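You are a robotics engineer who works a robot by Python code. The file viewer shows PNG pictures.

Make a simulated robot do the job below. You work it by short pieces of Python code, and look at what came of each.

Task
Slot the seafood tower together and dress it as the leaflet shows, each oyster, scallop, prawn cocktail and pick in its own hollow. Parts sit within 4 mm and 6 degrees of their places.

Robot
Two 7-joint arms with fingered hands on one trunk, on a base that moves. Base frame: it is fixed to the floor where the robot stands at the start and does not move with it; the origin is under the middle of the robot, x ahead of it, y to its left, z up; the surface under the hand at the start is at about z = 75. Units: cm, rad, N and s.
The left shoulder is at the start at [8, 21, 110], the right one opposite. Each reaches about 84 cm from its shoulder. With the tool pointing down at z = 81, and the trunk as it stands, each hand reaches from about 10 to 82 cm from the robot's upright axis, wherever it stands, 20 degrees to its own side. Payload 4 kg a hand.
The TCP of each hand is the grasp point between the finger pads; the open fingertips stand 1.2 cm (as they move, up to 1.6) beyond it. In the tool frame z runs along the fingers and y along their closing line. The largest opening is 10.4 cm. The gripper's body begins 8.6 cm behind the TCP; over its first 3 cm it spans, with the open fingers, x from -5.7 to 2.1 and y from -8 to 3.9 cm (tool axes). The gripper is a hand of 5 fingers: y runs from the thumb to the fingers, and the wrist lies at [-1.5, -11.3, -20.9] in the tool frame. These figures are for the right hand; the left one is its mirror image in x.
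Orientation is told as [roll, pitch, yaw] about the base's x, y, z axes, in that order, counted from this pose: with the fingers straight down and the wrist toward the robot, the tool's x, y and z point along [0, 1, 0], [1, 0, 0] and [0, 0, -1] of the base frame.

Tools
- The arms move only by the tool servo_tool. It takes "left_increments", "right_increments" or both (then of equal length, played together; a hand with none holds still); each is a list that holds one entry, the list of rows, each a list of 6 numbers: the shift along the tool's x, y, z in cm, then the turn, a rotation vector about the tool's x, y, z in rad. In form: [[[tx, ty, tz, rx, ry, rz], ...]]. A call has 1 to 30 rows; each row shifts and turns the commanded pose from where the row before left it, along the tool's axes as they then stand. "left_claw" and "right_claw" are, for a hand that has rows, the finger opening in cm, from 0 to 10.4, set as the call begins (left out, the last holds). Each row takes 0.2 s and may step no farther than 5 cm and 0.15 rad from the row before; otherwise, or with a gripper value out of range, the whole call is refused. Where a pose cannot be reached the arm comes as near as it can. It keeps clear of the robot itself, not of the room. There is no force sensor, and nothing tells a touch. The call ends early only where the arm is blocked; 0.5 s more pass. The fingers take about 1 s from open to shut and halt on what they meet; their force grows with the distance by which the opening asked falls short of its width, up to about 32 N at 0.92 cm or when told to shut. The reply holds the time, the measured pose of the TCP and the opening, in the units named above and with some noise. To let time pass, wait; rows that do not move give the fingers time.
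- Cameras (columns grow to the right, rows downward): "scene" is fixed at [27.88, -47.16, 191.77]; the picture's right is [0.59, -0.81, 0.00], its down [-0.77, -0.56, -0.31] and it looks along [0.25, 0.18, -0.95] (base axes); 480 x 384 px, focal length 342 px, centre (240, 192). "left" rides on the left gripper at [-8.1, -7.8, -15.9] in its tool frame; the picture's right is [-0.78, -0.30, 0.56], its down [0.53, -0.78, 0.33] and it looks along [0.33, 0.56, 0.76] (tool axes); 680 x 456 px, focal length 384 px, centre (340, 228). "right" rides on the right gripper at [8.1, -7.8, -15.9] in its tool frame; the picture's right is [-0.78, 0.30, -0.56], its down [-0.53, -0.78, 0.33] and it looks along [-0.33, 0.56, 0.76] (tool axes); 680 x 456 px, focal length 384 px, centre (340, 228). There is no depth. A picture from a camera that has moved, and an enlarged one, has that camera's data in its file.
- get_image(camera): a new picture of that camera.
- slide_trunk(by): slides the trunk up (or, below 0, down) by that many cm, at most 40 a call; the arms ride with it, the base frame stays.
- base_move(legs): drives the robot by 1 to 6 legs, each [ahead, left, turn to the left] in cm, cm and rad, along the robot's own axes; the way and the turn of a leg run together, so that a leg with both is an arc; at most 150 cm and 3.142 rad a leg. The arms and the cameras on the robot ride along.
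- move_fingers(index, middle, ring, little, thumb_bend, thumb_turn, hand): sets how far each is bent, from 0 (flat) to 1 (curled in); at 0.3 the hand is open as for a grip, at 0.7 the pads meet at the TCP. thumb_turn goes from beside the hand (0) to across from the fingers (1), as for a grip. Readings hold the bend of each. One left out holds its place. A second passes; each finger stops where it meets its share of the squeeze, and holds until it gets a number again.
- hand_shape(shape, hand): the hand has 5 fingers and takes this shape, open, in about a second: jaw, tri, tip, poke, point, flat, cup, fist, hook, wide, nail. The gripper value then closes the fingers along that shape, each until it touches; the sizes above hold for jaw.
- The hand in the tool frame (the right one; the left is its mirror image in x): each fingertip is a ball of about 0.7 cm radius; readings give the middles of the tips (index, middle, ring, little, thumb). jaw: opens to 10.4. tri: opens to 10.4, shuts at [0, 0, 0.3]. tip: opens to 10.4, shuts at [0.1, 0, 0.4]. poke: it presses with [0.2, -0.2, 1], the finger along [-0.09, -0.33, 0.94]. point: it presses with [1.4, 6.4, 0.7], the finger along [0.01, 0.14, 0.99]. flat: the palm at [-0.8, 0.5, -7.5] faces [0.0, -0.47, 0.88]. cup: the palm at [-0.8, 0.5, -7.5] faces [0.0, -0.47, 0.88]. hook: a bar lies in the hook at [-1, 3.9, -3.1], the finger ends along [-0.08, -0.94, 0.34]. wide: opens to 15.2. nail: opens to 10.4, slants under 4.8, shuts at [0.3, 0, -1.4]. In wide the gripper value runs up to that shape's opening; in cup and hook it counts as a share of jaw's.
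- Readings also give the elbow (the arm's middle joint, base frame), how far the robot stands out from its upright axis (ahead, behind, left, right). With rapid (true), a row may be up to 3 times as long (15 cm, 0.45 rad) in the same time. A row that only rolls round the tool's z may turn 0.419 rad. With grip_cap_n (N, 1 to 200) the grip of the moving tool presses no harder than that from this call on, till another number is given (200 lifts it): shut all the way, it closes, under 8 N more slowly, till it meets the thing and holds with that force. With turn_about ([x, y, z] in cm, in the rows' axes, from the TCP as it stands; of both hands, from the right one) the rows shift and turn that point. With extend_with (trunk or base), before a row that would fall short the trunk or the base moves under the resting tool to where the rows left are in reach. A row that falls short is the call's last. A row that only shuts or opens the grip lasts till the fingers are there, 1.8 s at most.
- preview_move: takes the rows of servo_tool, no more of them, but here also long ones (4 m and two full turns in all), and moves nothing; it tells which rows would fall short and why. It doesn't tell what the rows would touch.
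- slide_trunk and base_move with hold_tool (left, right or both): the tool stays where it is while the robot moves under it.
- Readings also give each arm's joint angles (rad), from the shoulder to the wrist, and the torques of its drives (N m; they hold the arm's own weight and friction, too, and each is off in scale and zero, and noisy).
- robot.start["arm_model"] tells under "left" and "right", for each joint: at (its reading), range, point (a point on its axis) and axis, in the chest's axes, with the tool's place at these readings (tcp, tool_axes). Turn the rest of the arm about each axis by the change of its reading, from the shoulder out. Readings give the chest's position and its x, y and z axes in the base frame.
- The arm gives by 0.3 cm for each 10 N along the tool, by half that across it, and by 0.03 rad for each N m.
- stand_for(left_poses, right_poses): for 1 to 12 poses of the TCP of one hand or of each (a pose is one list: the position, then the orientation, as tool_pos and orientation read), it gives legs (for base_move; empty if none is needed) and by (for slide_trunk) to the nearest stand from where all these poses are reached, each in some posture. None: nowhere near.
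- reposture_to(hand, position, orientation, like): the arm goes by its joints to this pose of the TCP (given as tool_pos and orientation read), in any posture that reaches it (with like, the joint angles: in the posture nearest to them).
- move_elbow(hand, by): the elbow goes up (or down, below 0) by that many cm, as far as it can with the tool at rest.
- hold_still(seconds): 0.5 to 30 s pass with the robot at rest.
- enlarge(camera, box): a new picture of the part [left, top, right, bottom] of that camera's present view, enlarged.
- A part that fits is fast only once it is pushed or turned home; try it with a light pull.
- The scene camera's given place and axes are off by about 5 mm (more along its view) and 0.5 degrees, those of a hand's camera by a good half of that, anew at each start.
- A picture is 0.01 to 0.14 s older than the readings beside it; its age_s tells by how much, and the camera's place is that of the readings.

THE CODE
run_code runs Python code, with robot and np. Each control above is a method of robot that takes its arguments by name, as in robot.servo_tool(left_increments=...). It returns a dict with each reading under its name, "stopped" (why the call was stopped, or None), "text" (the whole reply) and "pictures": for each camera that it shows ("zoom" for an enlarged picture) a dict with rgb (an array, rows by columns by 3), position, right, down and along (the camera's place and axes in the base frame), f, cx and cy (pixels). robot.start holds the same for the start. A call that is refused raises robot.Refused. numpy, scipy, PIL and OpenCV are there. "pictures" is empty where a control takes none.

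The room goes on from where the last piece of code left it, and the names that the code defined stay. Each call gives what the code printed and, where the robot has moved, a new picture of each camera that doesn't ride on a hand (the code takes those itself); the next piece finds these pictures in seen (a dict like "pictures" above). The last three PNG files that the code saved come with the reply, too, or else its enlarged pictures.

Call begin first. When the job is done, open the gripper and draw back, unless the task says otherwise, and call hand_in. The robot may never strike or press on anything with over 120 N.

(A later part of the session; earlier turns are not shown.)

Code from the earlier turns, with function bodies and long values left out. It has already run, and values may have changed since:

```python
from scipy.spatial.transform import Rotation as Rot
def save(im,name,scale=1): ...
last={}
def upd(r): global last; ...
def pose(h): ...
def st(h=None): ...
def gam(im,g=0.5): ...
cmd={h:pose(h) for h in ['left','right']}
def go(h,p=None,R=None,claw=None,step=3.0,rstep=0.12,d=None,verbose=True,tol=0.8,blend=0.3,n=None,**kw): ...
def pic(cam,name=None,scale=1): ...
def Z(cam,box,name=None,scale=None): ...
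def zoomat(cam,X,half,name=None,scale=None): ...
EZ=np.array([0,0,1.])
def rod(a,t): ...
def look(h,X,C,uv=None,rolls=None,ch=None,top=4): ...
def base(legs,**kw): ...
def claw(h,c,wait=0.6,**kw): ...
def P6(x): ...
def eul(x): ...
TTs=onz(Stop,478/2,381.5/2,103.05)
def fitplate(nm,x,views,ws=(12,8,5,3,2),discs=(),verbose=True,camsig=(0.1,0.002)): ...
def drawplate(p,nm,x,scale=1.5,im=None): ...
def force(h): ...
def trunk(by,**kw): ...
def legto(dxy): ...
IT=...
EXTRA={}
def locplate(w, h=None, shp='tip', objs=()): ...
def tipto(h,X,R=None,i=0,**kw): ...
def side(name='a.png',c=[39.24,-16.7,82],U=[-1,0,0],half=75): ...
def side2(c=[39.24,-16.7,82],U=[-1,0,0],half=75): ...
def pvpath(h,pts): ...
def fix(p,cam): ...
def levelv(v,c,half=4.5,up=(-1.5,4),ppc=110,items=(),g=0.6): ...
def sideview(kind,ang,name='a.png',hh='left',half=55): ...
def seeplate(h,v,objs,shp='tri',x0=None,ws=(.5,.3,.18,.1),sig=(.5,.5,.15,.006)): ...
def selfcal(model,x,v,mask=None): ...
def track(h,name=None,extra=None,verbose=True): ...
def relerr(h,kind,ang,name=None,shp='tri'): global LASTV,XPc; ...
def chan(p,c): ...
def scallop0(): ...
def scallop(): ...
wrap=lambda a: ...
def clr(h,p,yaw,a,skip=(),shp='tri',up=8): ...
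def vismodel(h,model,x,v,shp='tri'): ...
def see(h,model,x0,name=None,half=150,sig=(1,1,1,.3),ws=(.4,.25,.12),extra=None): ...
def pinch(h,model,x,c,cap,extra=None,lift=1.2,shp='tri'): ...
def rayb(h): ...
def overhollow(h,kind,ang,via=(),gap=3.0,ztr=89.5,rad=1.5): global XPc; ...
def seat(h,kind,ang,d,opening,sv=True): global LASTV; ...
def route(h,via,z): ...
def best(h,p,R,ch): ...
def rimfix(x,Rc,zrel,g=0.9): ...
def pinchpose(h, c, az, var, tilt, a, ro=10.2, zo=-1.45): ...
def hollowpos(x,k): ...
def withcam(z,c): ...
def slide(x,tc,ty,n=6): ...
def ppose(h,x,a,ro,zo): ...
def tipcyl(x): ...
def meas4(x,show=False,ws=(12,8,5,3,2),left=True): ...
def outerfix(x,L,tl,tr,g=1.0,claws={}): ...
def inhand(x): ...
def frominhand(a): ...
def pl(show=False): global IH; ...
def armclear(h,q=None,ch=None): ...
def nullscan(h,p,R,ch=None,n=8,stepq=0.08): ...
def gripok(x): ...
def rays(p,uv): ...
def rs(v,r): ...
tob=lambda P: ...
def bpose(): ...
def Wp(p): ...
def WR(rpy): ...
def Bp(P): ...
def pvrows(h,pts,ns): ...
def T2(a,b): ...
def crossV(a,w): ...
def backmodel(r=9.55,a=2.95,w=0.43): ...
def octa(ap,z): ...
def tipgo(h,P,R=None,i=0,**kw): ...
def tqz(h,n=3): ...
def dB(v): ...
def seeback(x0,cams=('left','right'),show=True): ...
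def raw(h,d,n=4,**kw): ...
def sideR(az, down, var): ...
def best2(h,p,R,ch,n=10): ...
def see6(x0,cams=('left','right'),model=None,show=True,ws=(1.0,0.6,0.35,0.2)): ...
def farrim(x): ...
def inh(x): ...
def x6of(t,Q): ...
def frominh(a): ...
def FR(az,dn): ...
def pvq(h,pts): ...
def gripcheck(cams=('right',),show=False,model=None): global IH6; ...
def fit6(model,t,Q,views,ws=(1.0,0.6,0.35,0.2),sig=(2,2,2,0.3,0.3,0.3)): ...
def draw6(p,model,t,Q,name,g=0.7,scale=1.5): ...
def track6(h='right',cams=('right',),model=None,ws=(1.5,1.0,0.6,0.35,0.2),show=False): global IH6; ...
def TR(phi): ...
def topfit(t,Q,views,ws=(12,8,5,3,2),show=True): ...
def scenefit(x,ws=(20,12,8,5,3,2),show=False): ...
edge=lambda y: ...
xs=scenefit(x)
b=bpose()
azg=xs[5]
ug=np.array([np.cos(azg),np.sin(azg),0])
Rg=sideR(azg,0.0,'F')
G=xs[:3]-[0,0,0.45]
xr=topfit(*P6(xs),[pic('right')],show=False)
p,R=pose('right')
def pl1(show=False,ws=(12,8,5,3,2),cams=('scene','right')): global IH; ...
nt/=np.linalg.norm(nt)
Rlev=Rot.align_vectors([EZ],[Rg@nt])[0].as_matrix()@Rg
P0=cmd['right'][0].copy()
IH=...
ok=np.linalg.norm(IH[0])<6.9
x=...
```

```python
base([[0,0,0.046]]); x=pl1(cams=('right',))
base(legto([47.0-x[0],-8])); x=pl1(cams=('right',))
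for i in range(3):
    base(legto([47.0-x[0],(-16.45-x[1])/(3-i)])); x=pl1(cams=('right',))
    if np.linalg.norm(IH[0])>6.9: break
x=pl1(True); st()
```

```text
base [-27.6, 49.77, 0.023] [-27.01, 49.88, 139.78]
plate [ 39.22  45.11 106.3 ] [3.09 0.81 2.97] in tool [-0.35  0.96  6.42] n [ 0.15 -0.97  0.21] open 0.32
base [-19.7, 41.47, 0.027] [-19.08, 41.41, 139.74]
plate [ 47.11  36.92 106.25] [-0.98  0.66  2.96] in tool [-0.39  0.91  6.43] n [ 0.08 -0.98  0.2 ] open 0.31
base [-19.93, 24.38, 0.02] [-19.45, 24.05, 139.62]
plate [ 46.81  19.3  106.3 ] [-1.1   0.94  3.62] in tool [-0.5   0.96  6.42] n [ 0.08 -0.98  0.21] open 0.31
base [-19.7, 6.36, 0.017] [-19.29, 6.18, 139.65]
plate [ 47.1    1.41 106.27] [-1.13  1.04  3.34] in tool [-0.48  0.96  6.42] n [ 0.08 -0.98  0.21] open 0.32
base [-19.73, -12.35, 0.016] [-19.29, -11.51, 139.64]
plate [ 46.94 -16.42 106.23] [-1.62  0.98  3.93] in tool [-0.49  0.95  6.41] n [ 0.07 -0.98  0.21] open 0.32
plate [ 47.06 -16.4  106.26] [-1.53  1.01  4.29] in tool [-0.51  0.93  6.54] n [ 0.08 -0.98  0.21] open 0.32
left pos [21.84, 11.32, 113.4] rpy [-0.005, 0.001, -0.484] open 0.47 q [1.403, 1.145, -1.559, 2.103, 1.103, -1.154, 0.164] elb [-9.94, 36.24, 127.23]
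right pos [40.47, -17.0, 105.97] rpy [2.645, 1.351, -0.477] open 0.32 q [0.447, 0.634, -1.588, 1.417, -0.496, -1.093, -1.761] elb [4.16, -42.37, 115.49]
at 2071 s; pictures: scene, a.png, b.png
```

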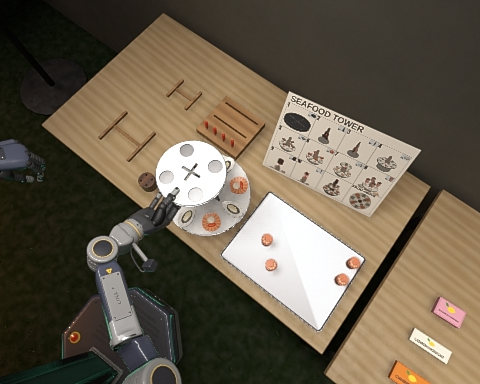

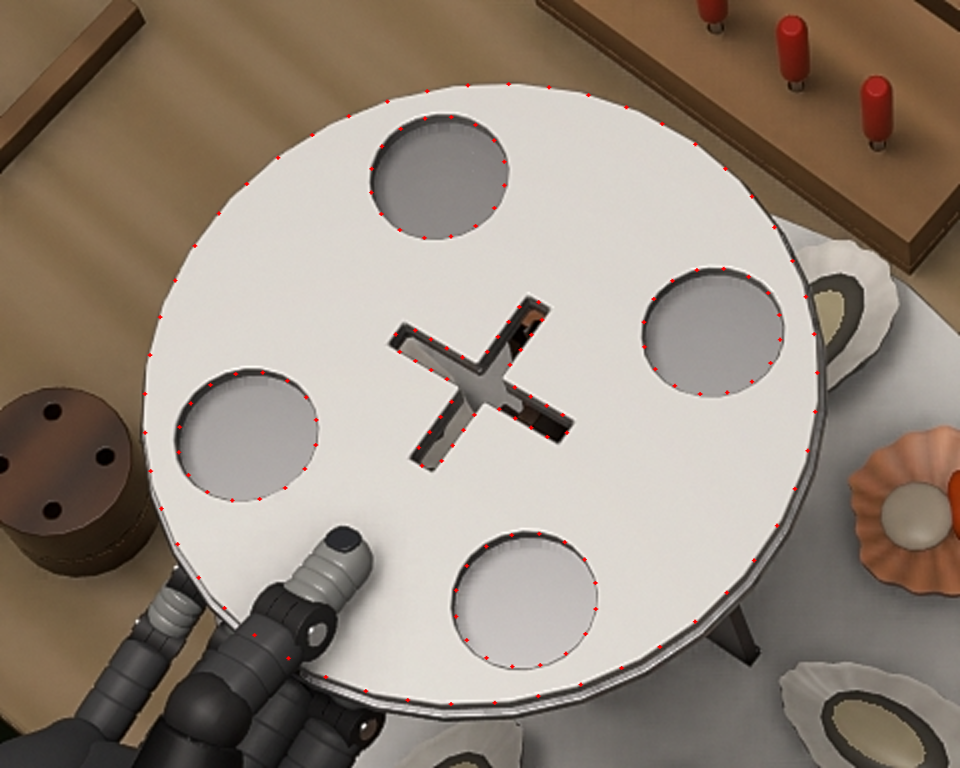

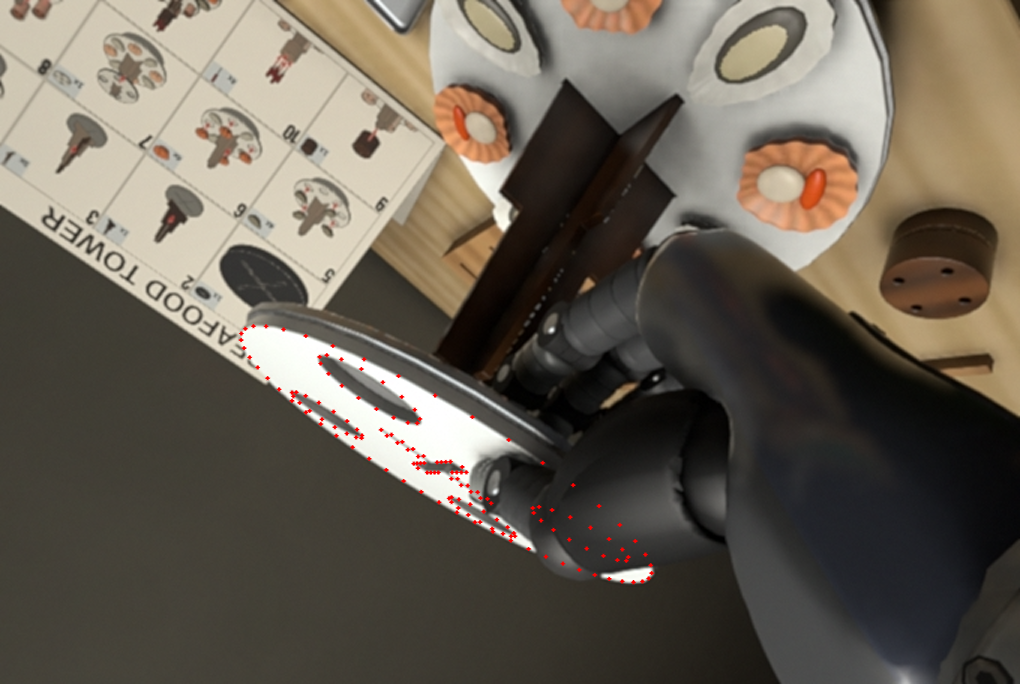

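```python
YT=np.radians(0.8)
def setplate(x,tgt,yaw=YT,n=None,g=1.0):
    t,Q=P6(x); dR=Rot.from_rotvec(g*Rot.from_matrix(rod(EZ,yaw)@Q.T).as_rotvec()).as_matrix(); p,R=cmd['right']
    P=t+g*(np.array(tgt)-t)+dR@(p-t); n=n or max(3,int(np.linalg.norm(P-p)/0.3))
    go('right',P,dR@R,n=n,verbose=False,blend=0); upd(robot.hold_still(seconds=0.7))
setplate(x,[TTs[0],TTs[1],106.0]); x=pl1(True)
c=look('left',[50.1,-16.5,97],np.array([46,22,101.]),uv=(470,150),top=6)
```

```text
plate [ 50.17 -16.81 106.1 ] [0.27 0.06 0.54] in tool [-0.58  1.02  6.54] n [ 0.07 -0.98  0.21] open 0.32
at 2075 s; pictures: scene, a.png, b.png
```

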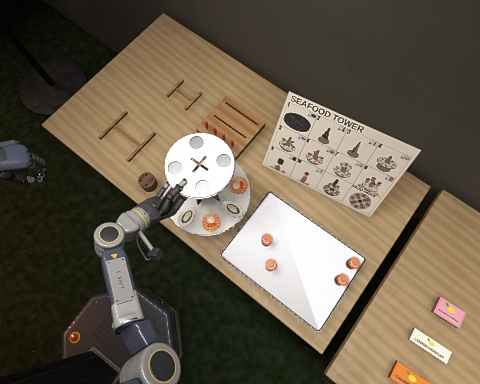

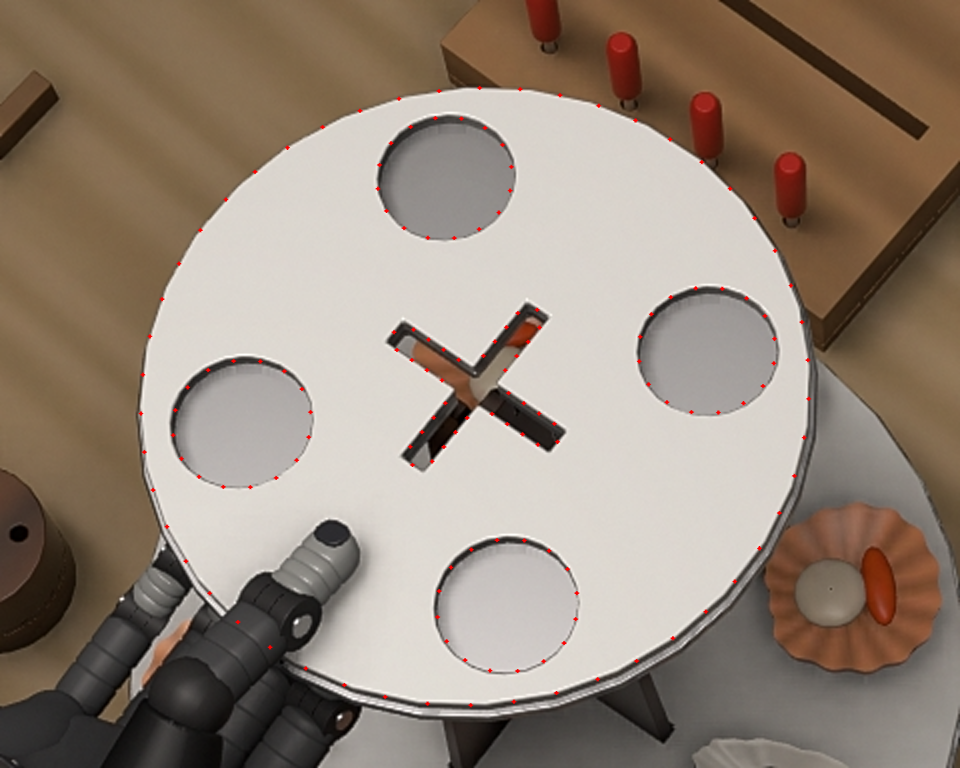

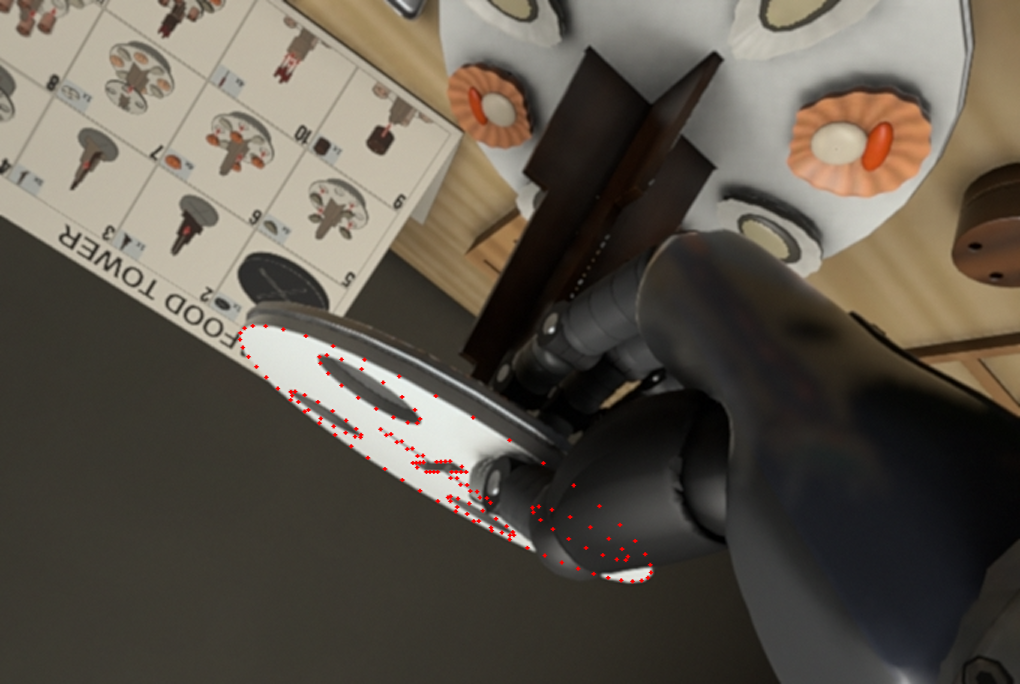

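```python
for C_ in ([33,14,101],[28,12,100],[38,14,103]):
    print(C_); c=look('left',[50.1,-16.5,98],np.array(C_,float),uv=(470,150),top=3)
```

```text
[33, 14, 101]
0.6 tcp [ 35.83  -4.47 105.73] rpy [ 2.37  0.88 -1.71] q [ 0.92  0.45 -1.23  1.1  -1.06  0.98 -1.39] elb [ -6.21  20.15 112.34] wr [ 22.71  15.44 105.56]
0.67 tcp [ 37.07  -3.89 106.91] rpy [ 2.15  0.75 -1.85] q [ 0.96  0.6  -1.46  1.12 -0.79  0.87 -1.24] elb [ -4.27  24.06 114.77] wr [ 23.61  15.79 107.11]
0.71 tcp [ 34.04  -5.17 102.69] rpy [ 3.01  1.04 -1.2 ] q [ 0.72  0.32 -0.86  0.99  1.88 -1.09  1.29] elb [ -6.98  15.75 110.82] wr [ 21.77  15.26 102.03]
[28, 12, 100]
0.7 tcp [ 31.92  -6.71 102.48] rpy [ 2.96  1.   -1.1 ] q [ 0.98  0.12 -1.05  1.15  1.83 -0.95  1.28] elb [-12.06  12.21 109.82] wr [ 16.72  11.61 101.12]
0.71 tcp [ 31.46  -6.95 100.75] rpy [-2.94  1.01 -0.79] q [ 0.89  0.14 -0.98  1.07  1.89 -0.95  1.01] elb [-11.46  12.46 109.85] wr [16.68 11.71 99.29]
0.71 tcp [ 34.75  -4.81 106.59] rpy [ 2.15  0.7  -1.7 ] q [ 1.11  0.22 -1.25  1.29 -1.27  0.89 -1.09] elb [-11.18  15.23 110.29] wr [ 18.49  12.63 106.15]
[38, 14, 103]
0.67 tcp [ 38.36  -4.95 106.48] rpy [ 2.32  0.94 -1.88] q [ 0.77  0.75 -1.45  0.94 -0.71  0.98 -1.46] elb [  0.82  24.85 117.5 ] wr [ 28.05  16.5  107.84]
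0.72 tcp [ 36.46  -5.21 103.44] rpy [ 3.02  1.11 -1.33] q [ 0.56  0.5  -0.78  0.83  1.87 -1.19  1.32] elb [ -1.82  17.48 112.68] wr [ 27.06  16.68 104.33]
0.72 tcp [ 39.68  -4.62 107.66] rpy [ 2.1   0.8  -2.02] q [ 0.76  0.85 -1.57  0.95 -0.53  0.94 -1.29] elb [  2.54  26.39 119.81] wr [ 29.01  16.63 109.4 ]
at 2075 s; pictures: none, as the robot has not moved
```

```python
c=look('left',[50.1,-16.5,98],np.array([30,26,101.]),uv=(470,150),top=3)
pL,RL,qL=c[0]
print(pvpath('left',[(np.array([25,14,114.]),Rot.from_rotvec(0.5*Rot.from_matrix(RL@cmd['left'][1].T).as_rotvec()).as_matrix()@cmd['left'][1]),(pL,RL)]))
```

```text
0.77 tcp [ 33.2    8.18 107.6 ] rpy [ 2.11  0.69 -1.94] q [ 1.22  0.79 -1.65  1.04 -0.59  1.2  -1.27] elb [ -6.85  29.94 118.6 ] wr [ 21.04  28.69 107.43]
0.78 tcp [ 29.91   6.9  103.59] rpy [ 2.9   1.   -1.36] q [ 1.11  0.44 -1.04  0.92  1.93 -1.44  1.32] elb [ -8.53  20.51 112.1 ] wr [ 18.94  28.04 102.46]
0.78 tcp [ 29.35   6.76 101.89] rpy [-3.    1.02 -1.05] q [ 1.06  0.44 -0.99  0.83  1.93 -1.45  1.05] elb [ -7.8   20.34 112.13] wr [ 18.86  28.14 100.63]
every row is in reach
left fingertips at the last pose, as now bent (base frame): [[33.7, 7.2, 106.7], [32.5, 6.6, 107.8], [27.8, 11.0, 107.6], [26.7, 11.1, 108.2], [33.6, 8.5, 108.6]]
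True
at 2075 s; pictures: scene
```

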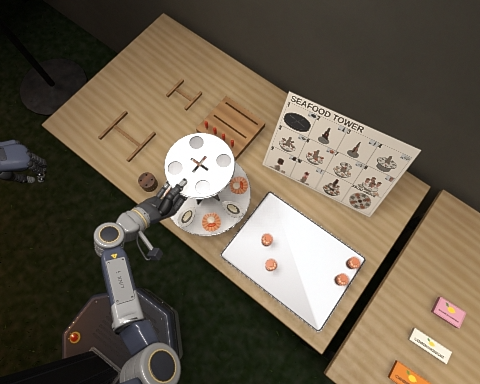

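```python
go('left',np.array([25,14,114.]),Rot.from_rotvec(0.5*Rot.from_matrix(RL@cmd['left'][1].T).as_rotvec()).as_matrix()@cmd['left'][1]); go('left',pL,RL)
x=pl1()
for i in range(4):
    setplate(x,[TTs[0],TTs[1],105.0]); x=pl1()
    if np.abs(x[:2]-TTs[:2]).max()<0.06 and abs(eul(x)[2]-0.8)<0.6: break
def sv(c,half=12,up=(-8,8),hz=110,name='c.png',g=0.6):
    v=zoomat('left',c,hz); save(levelv(v,np.array(c,float),half,up,int(500/half),g=g),name); return v
v=sv([50.1,-16.5,100],16,(-11,10),hz=160); zz=zoomat('scene',x[:3],22); save(gam(zz['rgb'],0.6),'a.png',2)
```

```text
left at [ 25.05  13.71 113.94] err [ 0.05 -0.29 -0.06] rerr [ 0.33  0.04 -0.2 ] open 0.47
left at [ 33.21   7.92 107.74] err [ 0.01 -0.26  0.14] rerr [ 0.33 -0.24  0.2 ] open 0.47
plate [ 50.23 -16.85 106.11] [1.7  0.13 0.46] in tool [-0.53  1.02  6.56] n [ 0.1  -0.97  0.21] open 0.35
plate [ 50.2  -16.48 104.87] [-0.04 -0.19  0.66] in tool [-0.62  0.93  6.51] n [ 0.1  -0.97  0.21] open 0.35
at 2083 s; pictures: scene, c.png, a.png
```

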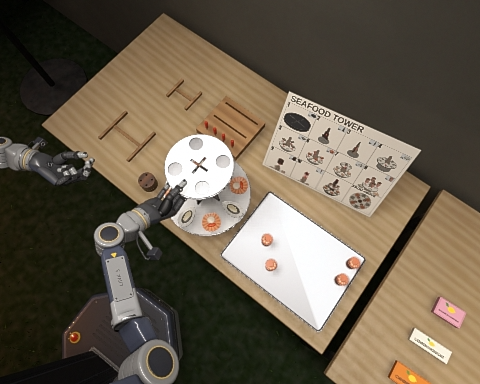

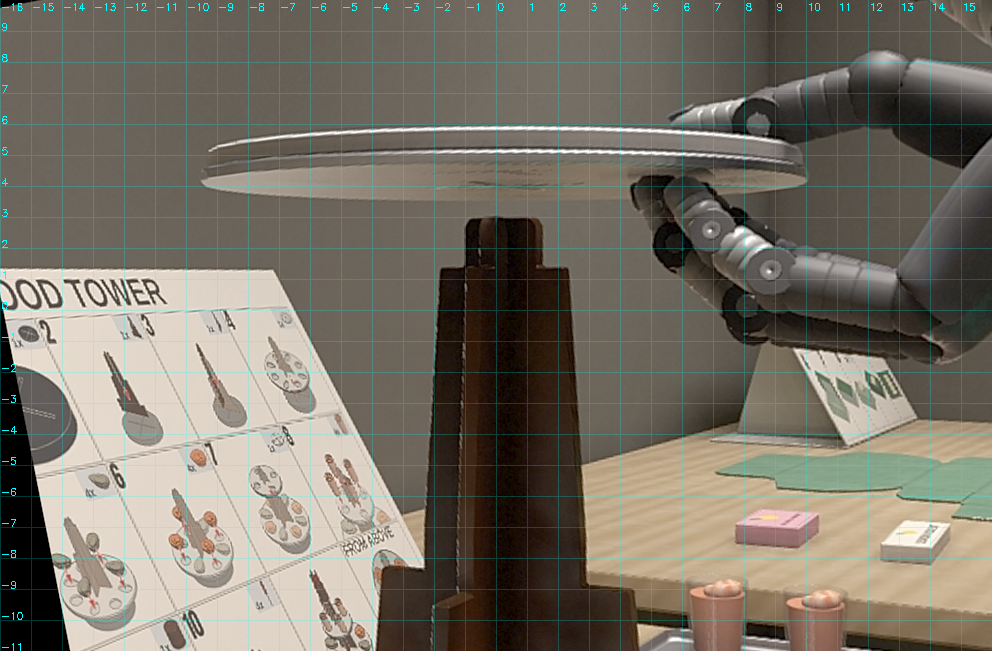

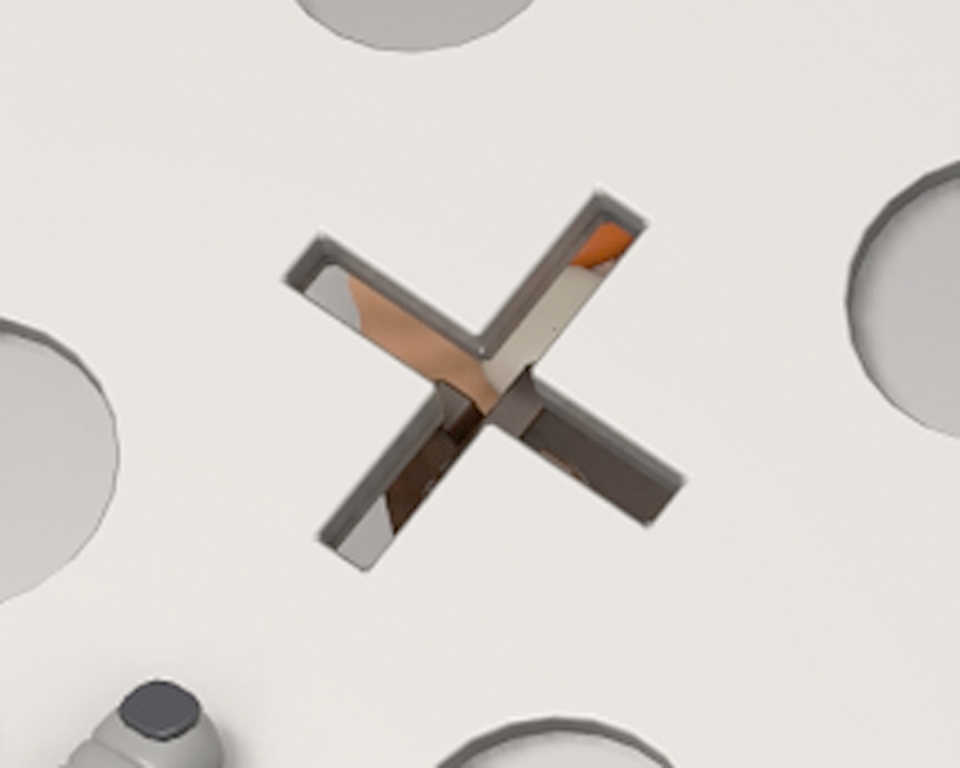

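```python
def lower1(x,steps,lim=0.22):
    for s in steps:
        z0=x[2]; trunk(-s); upd(robot.hold_still(seconds=0.5)); x=pl1()
        e=eul(x)
        if z0-x[2]<s-lim or max(abs(e[0]),abs(e[1]))>2.2: print('caught?',z0-x[2],s); break
    return x
tqz('right',2)
x=lower1(x,[0.6,0.5,0.5,0.5,0.5])
print(force('right'))
v=sv([50.1,-16.5,100],16,(-11,10),hz=160); zz=zoomat('scene',x[:3],22); save(gam(zz['rgb'],0.6),'a.png',2)
```

```text
plate [ 50.21 -16.44 104.28] [-0.09 -0.09  0.64] in tool [-0.42  1.08  6.45] n [ 0.1  -0.97  0.21] open 0.35
plate [ 50.18 -16.42 103.72] [ 0.04 -0.16  0.59] in tool [-0.54  0.98  6.61] n [ 0.1  -0.97  0.21] open 0.35
plate [ 50.17 -16.45 103.28] [-0.29 -0.13 -0.24] in tool [-0.46  0.99  6.64] n [ 0.1  -0.97  0.21] open 0.35
plate [ 50.25 -16.54 102.87] [-1.37 -0.23  0.1 ] in tool [-0.44  1.    6.59] n [ 0.08 -0.98  0.21] open 0.31
plate [ 50.19 -16.56 102.31] [-0.66 -0.2   0.3 ] in tool [-0.41  0.98  6.57] n [ 0.09 -0.97  0.21] open 0.34
[-1.16 -1.03 -0.02  0.02 -0.08  0.17]
at 2090 s; pictures: scene, c.png, a.png
```

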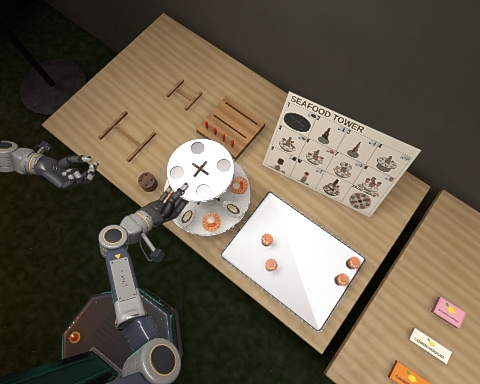

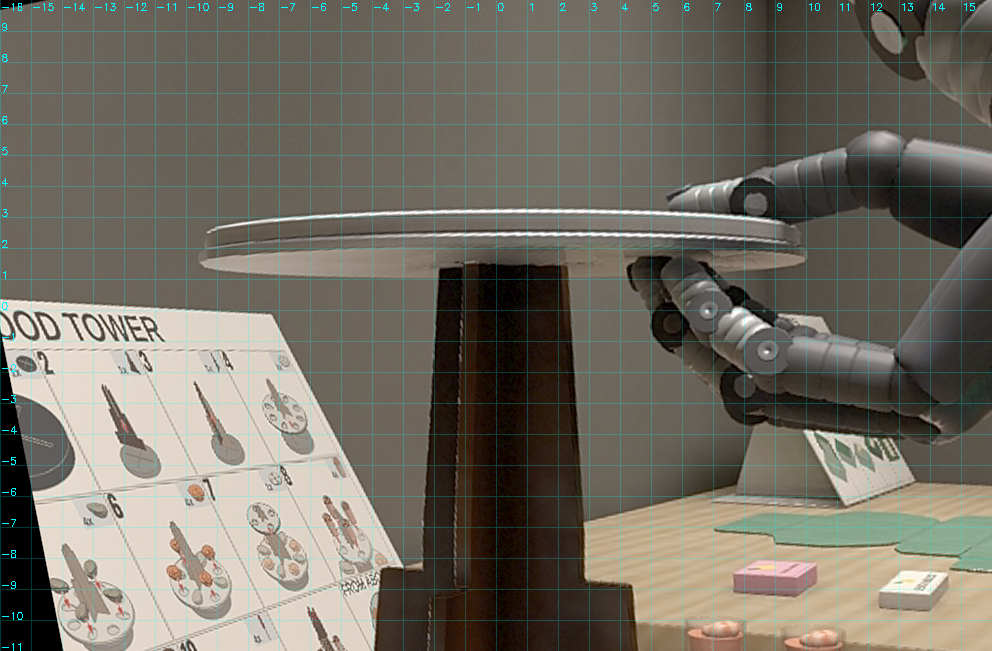

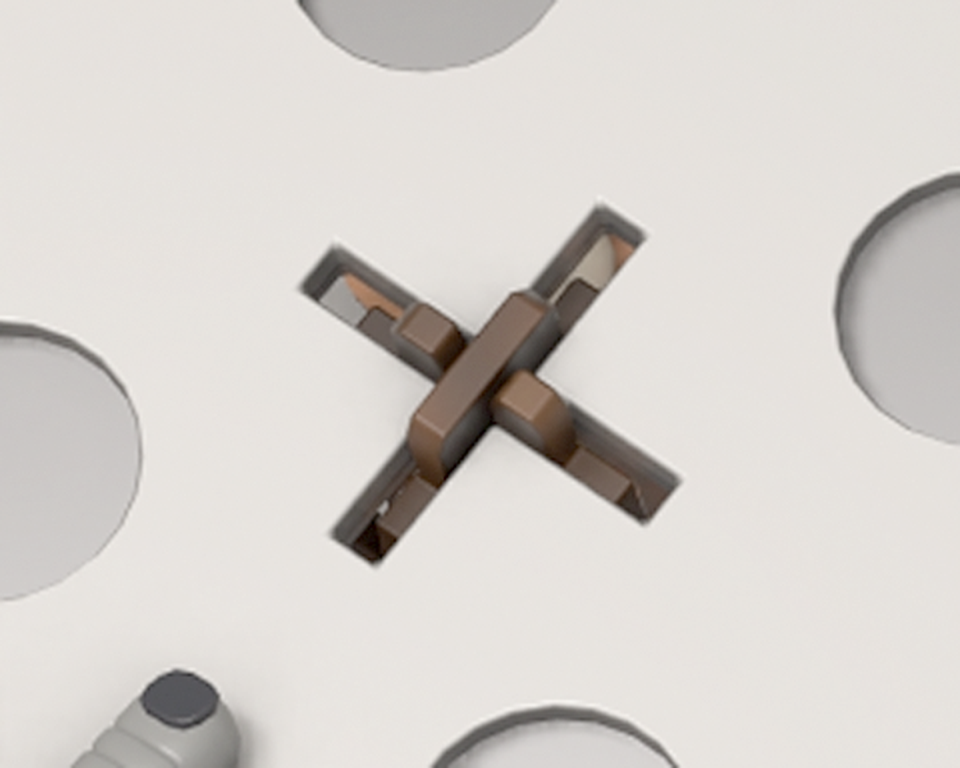

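```python
x=lower1(x,[0.4,0.4,0.5,0.8,1.2,1.5,1.5,1.2,1.0])
print(force('right'))
v=sv([50.1,-16.5,90],16,(-11,14),hz=170); zz=zoomat('scene',x[:3],40); save(gam(zz['rgb'],0.8),'a.png',2)
```

```text
plate [ 50.25 -16.52 101.86] [-0.6  -0.17  0.04] in tool [-0.4   0.94  6.54] n [ 0.09 -0.97  0.21] open 0.34
plate [ 50.17 -16.58 101.63] [ 0.28 -0.19  0.25] in tool [-0.42  0.95  6.41] n [ 0.11 -0.97  0.21] open 0.34
plate [ 50.17 -16.56 101.02] [ 0.53 -0.09  0.14] in tool [-0.4   0.96  6.5 ] n [ 0.11 -0.97  0.21] open 0.33
plate [ 50.17 -16.51 100.18] [ 0.77 -0.21 -0.36] in tool [-0.42  0.94  6.59] n [ 0.11 -0.97  0.21] open 0.33
plate [ 50.17 -16.59  99.06] [ 0.77 -0.18 -0.34] in tool [-0.54  0.9   6.51] n [ 0.11 -0.97  0.21] open 0.33
plate [ 50.15 -16.48  97.52] [1.8  0.26 1.16] in tool [-0.74  0.94  6.46] n [ 0.13 -0.97  0.22] open 0.32
plate [ 50.2  -16.43  95.94] [1.85 0.32 0.96] in tool [-0.53  1.03  6.54] n [ 0.13 -0.97  0.22] open 0.32
plate [ 50.17 -16.46  94.77] [0.74 0.39 0.74] in tool [-0.56  1.    6.49] n [ 0.11 -0.97  0.22] open 0.37
plate [ 50.13 -16.46  93.69] [0.74 0.45 0.86] in tool [-0.55  1.    6.52] n [ 0.11 -0.97  0.22] open 0.37
[-0.62 -0.41  0.23 -0.   -0.04  0.06]
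at 2102 s; pictures: scene, c.png, a.png
```

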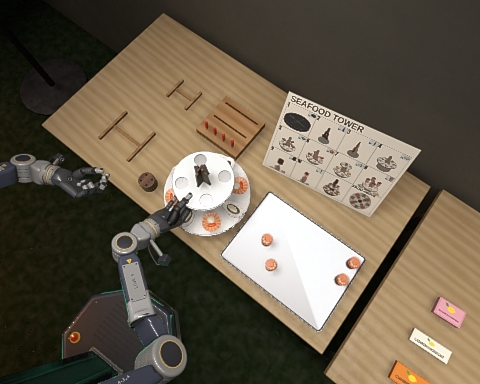

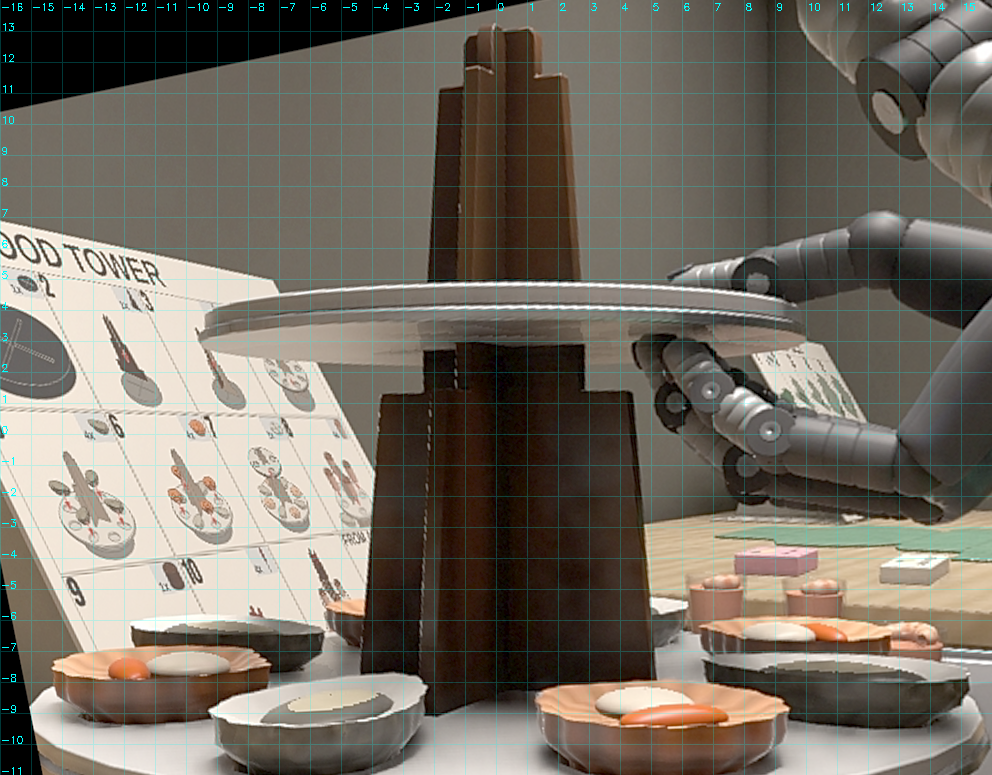

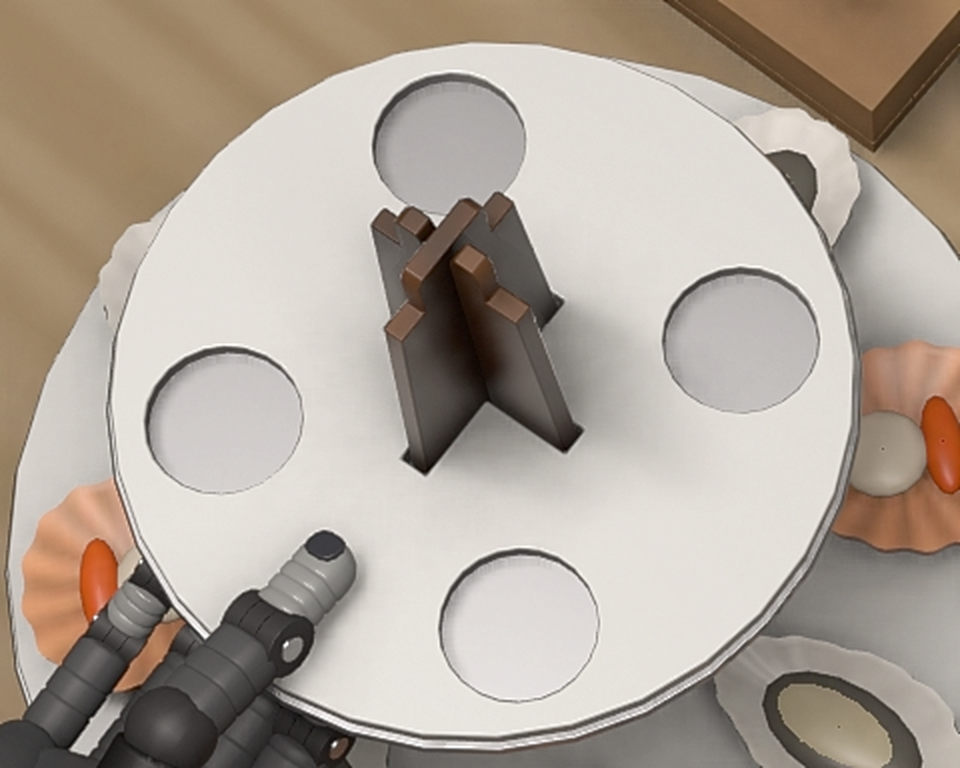

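```python
for s in (0.8,0.4,0.3):
    x=lower1(x,[s]); print(force('right'))
v=sv([50.1,-16.5,90],16,(-11,14),hz=170)
```

```text
plate [ 50.15 -16.43  92.96] [0.67 0.38 0.77] in tool [-0.51  1.01  6.53] n [ 0.11 -0.97  0.22] open 0.37
[-0.94 -0.65  0.53  0.03 -0.01  0.14]
plate [ 50.2  -16.53  92.52] [0.84 0.29 0.42] in tool [-0.56  0.97  6.52] n [ 0.12 -0.97  0.22] open 0.37
[-2.03 -1.67  0.37  0.1  -0.1   0.41]
plate [ 50.15 -16.53  92.35] [ 0.38 -0.11  0.35] in tool [-0.51  0.95  6.45] n [ 0.11 -0.97  0.21] open 0.37
[-0.28 -0.06 -1.2  -0.02 -0.18 -0.02]
at 2106 s; pictures: scene, c.png
```

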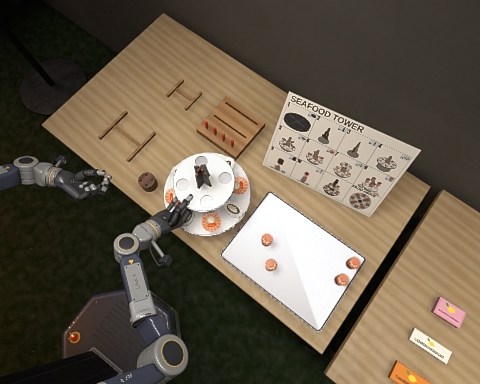

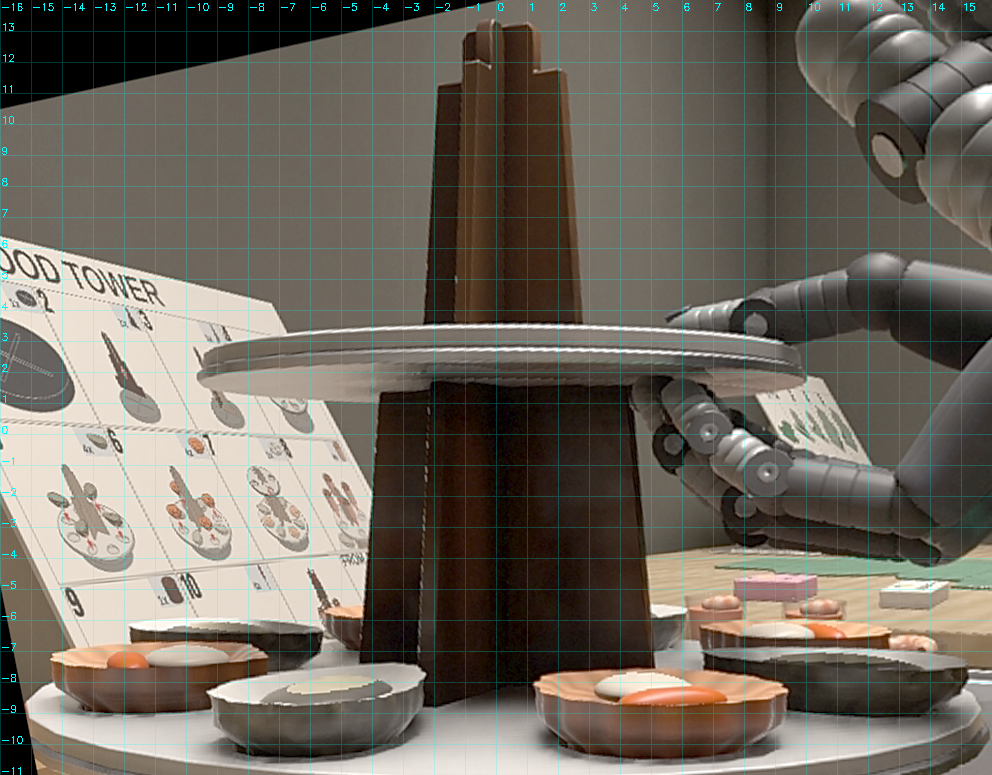

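```python
claw('right',1.3,wait=0.8); x=pl1(); claw('right',2.6,wait=0.8); x=pl1()
v=sv([50.1,-16.5,90],16,(-11,14),hz=170,name='b.png')
go('right',d=[-3,0,0],n=8); go('right',d=[-9,0,0.5],n=8); x=scenefit(x,show=True)
v=sv([50.1,-16.5,90],16,(-11,14),hz=170)
```

```text
right open 1.22 [0.65, 0.65, 0.65, 0.65, 0.65, 1.0] [[0.57, 1.23, 0.5], [-1.1, 1.49, 0.44], [-2.71, 1.45, -0.05], [-4.18, 1.68, -1.26], [-0.01, -1.41, 0.31]]
plate [ 50.22 -16.53  92.32] [ 0.22 -0.26  0.13] in tool [-0.48  0.99  6.5 ] n [ 0.11 -0.97  0.21] open 1.22
right open 2.58 [0.6, 0.6, 0.6, 0.6, 0.6, 1.0] [[0.63, 2.02, 0.42], [-1.09, 1.99, 0.39], [-2.67, 2.03, 0.04], [-4.21, 2.33, -1.17], [0.0, -2.09, 0.26]]
plate [ 50.21 -16.53  92.32] [ 0.18 -0.26  0.17] in tool [-0.48  0.99  6.49] n [ 0.11 -0.97  0.21] open 2.58
right at [ 40.63 -16.67  91.89] err [ 0.06 -0.39  0.03] rerr [ 0.22  0.05 -0.16] open 2.58
right at [ 31.68 -16.59  92.2 ] err [ 0.11 -0.31 -0.16] rerr [ 0.22  0.05 -0.16] open 2.58
small [ 50.09 -16.64  92.72] rot [-1.18 -0.09 -0.23] ['71/119'] [[0.0, 0.0, -0.0, 0.0, -0.0, 0.0]]
at 2114 s; pictures: scene, b.png, a.png, c.png
```

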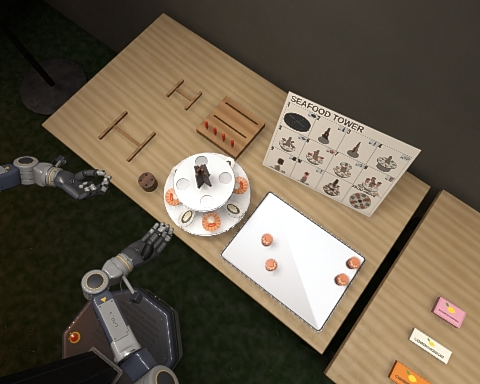

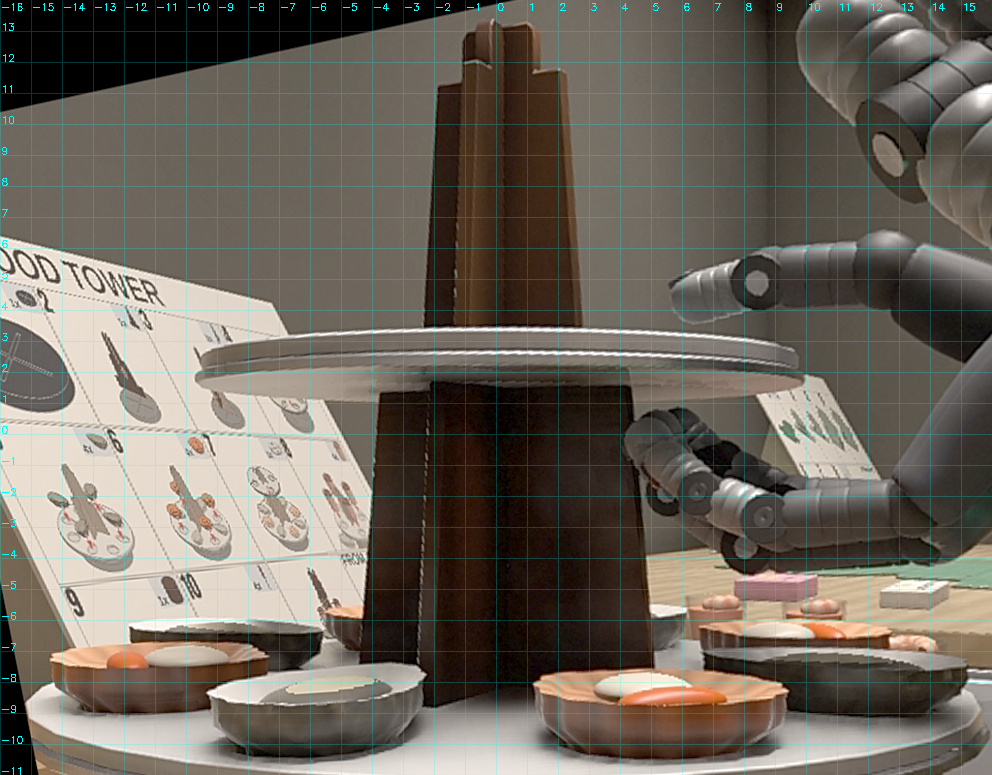

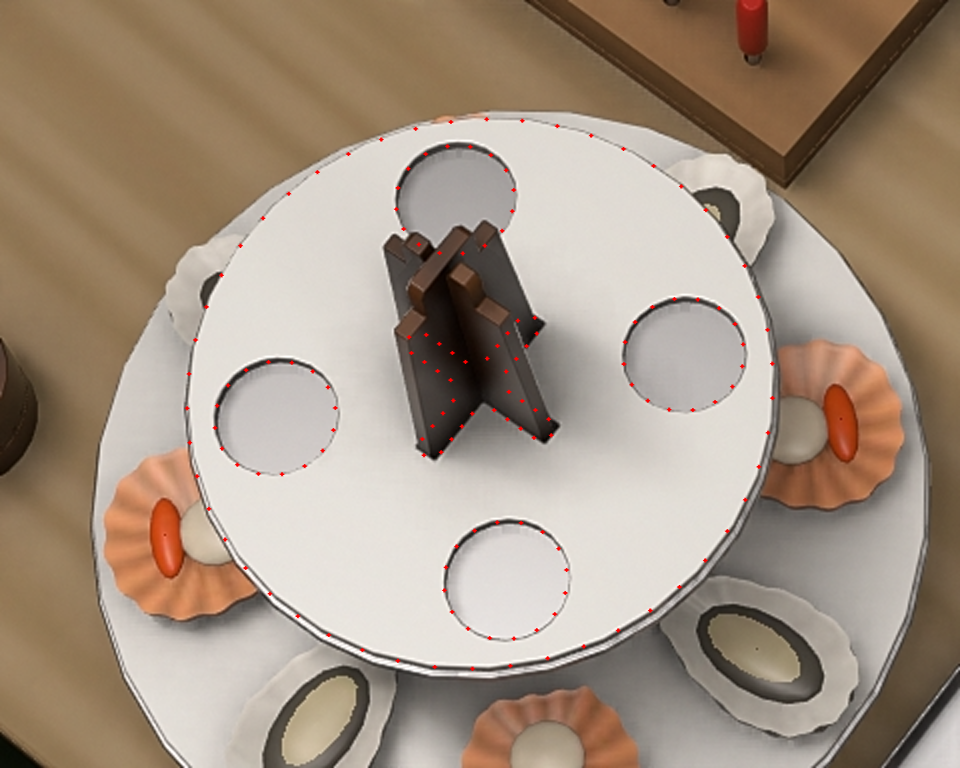

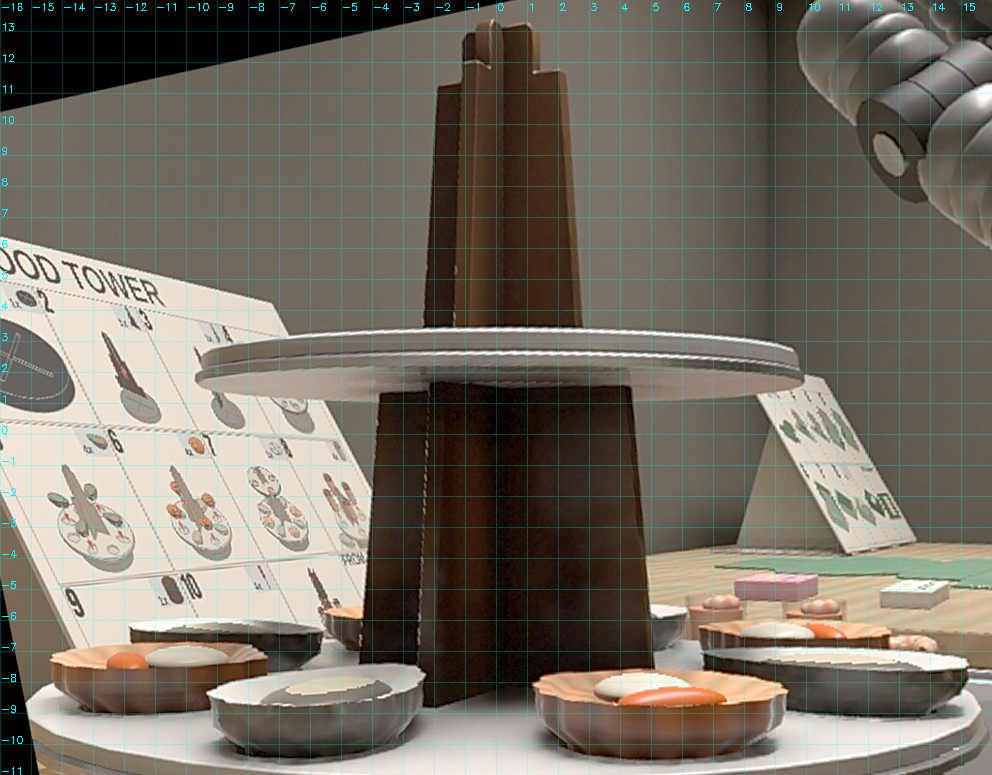

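```python
XS=np.array([50.21,-16.53,92.32,np.radians(0.2)])
Z('scene',[343,183,379,214],'a.png',2); Z('scene',[255,228,285,276],'b.png',2); Z('scene',[330,252,366,290],'c.png',2)
print(IT.keys(),EXTRA)
```

```text
dict_keys(['O1', 'O2', 'O3', 'O4', 'S1', 'S2', 'S3', 'S4', 'C1', 'C2', 'C3', 'C4']) {'cap': <function <lambda> at 0x7f5754fc1bc0>, 'small': <function <lambda> at 0x7f5754fc2340>, 'rack': <function <lambda> at 0x7f5754fc1b20>}
at 2114 s; pictures: a.png, b.png, c.png
```

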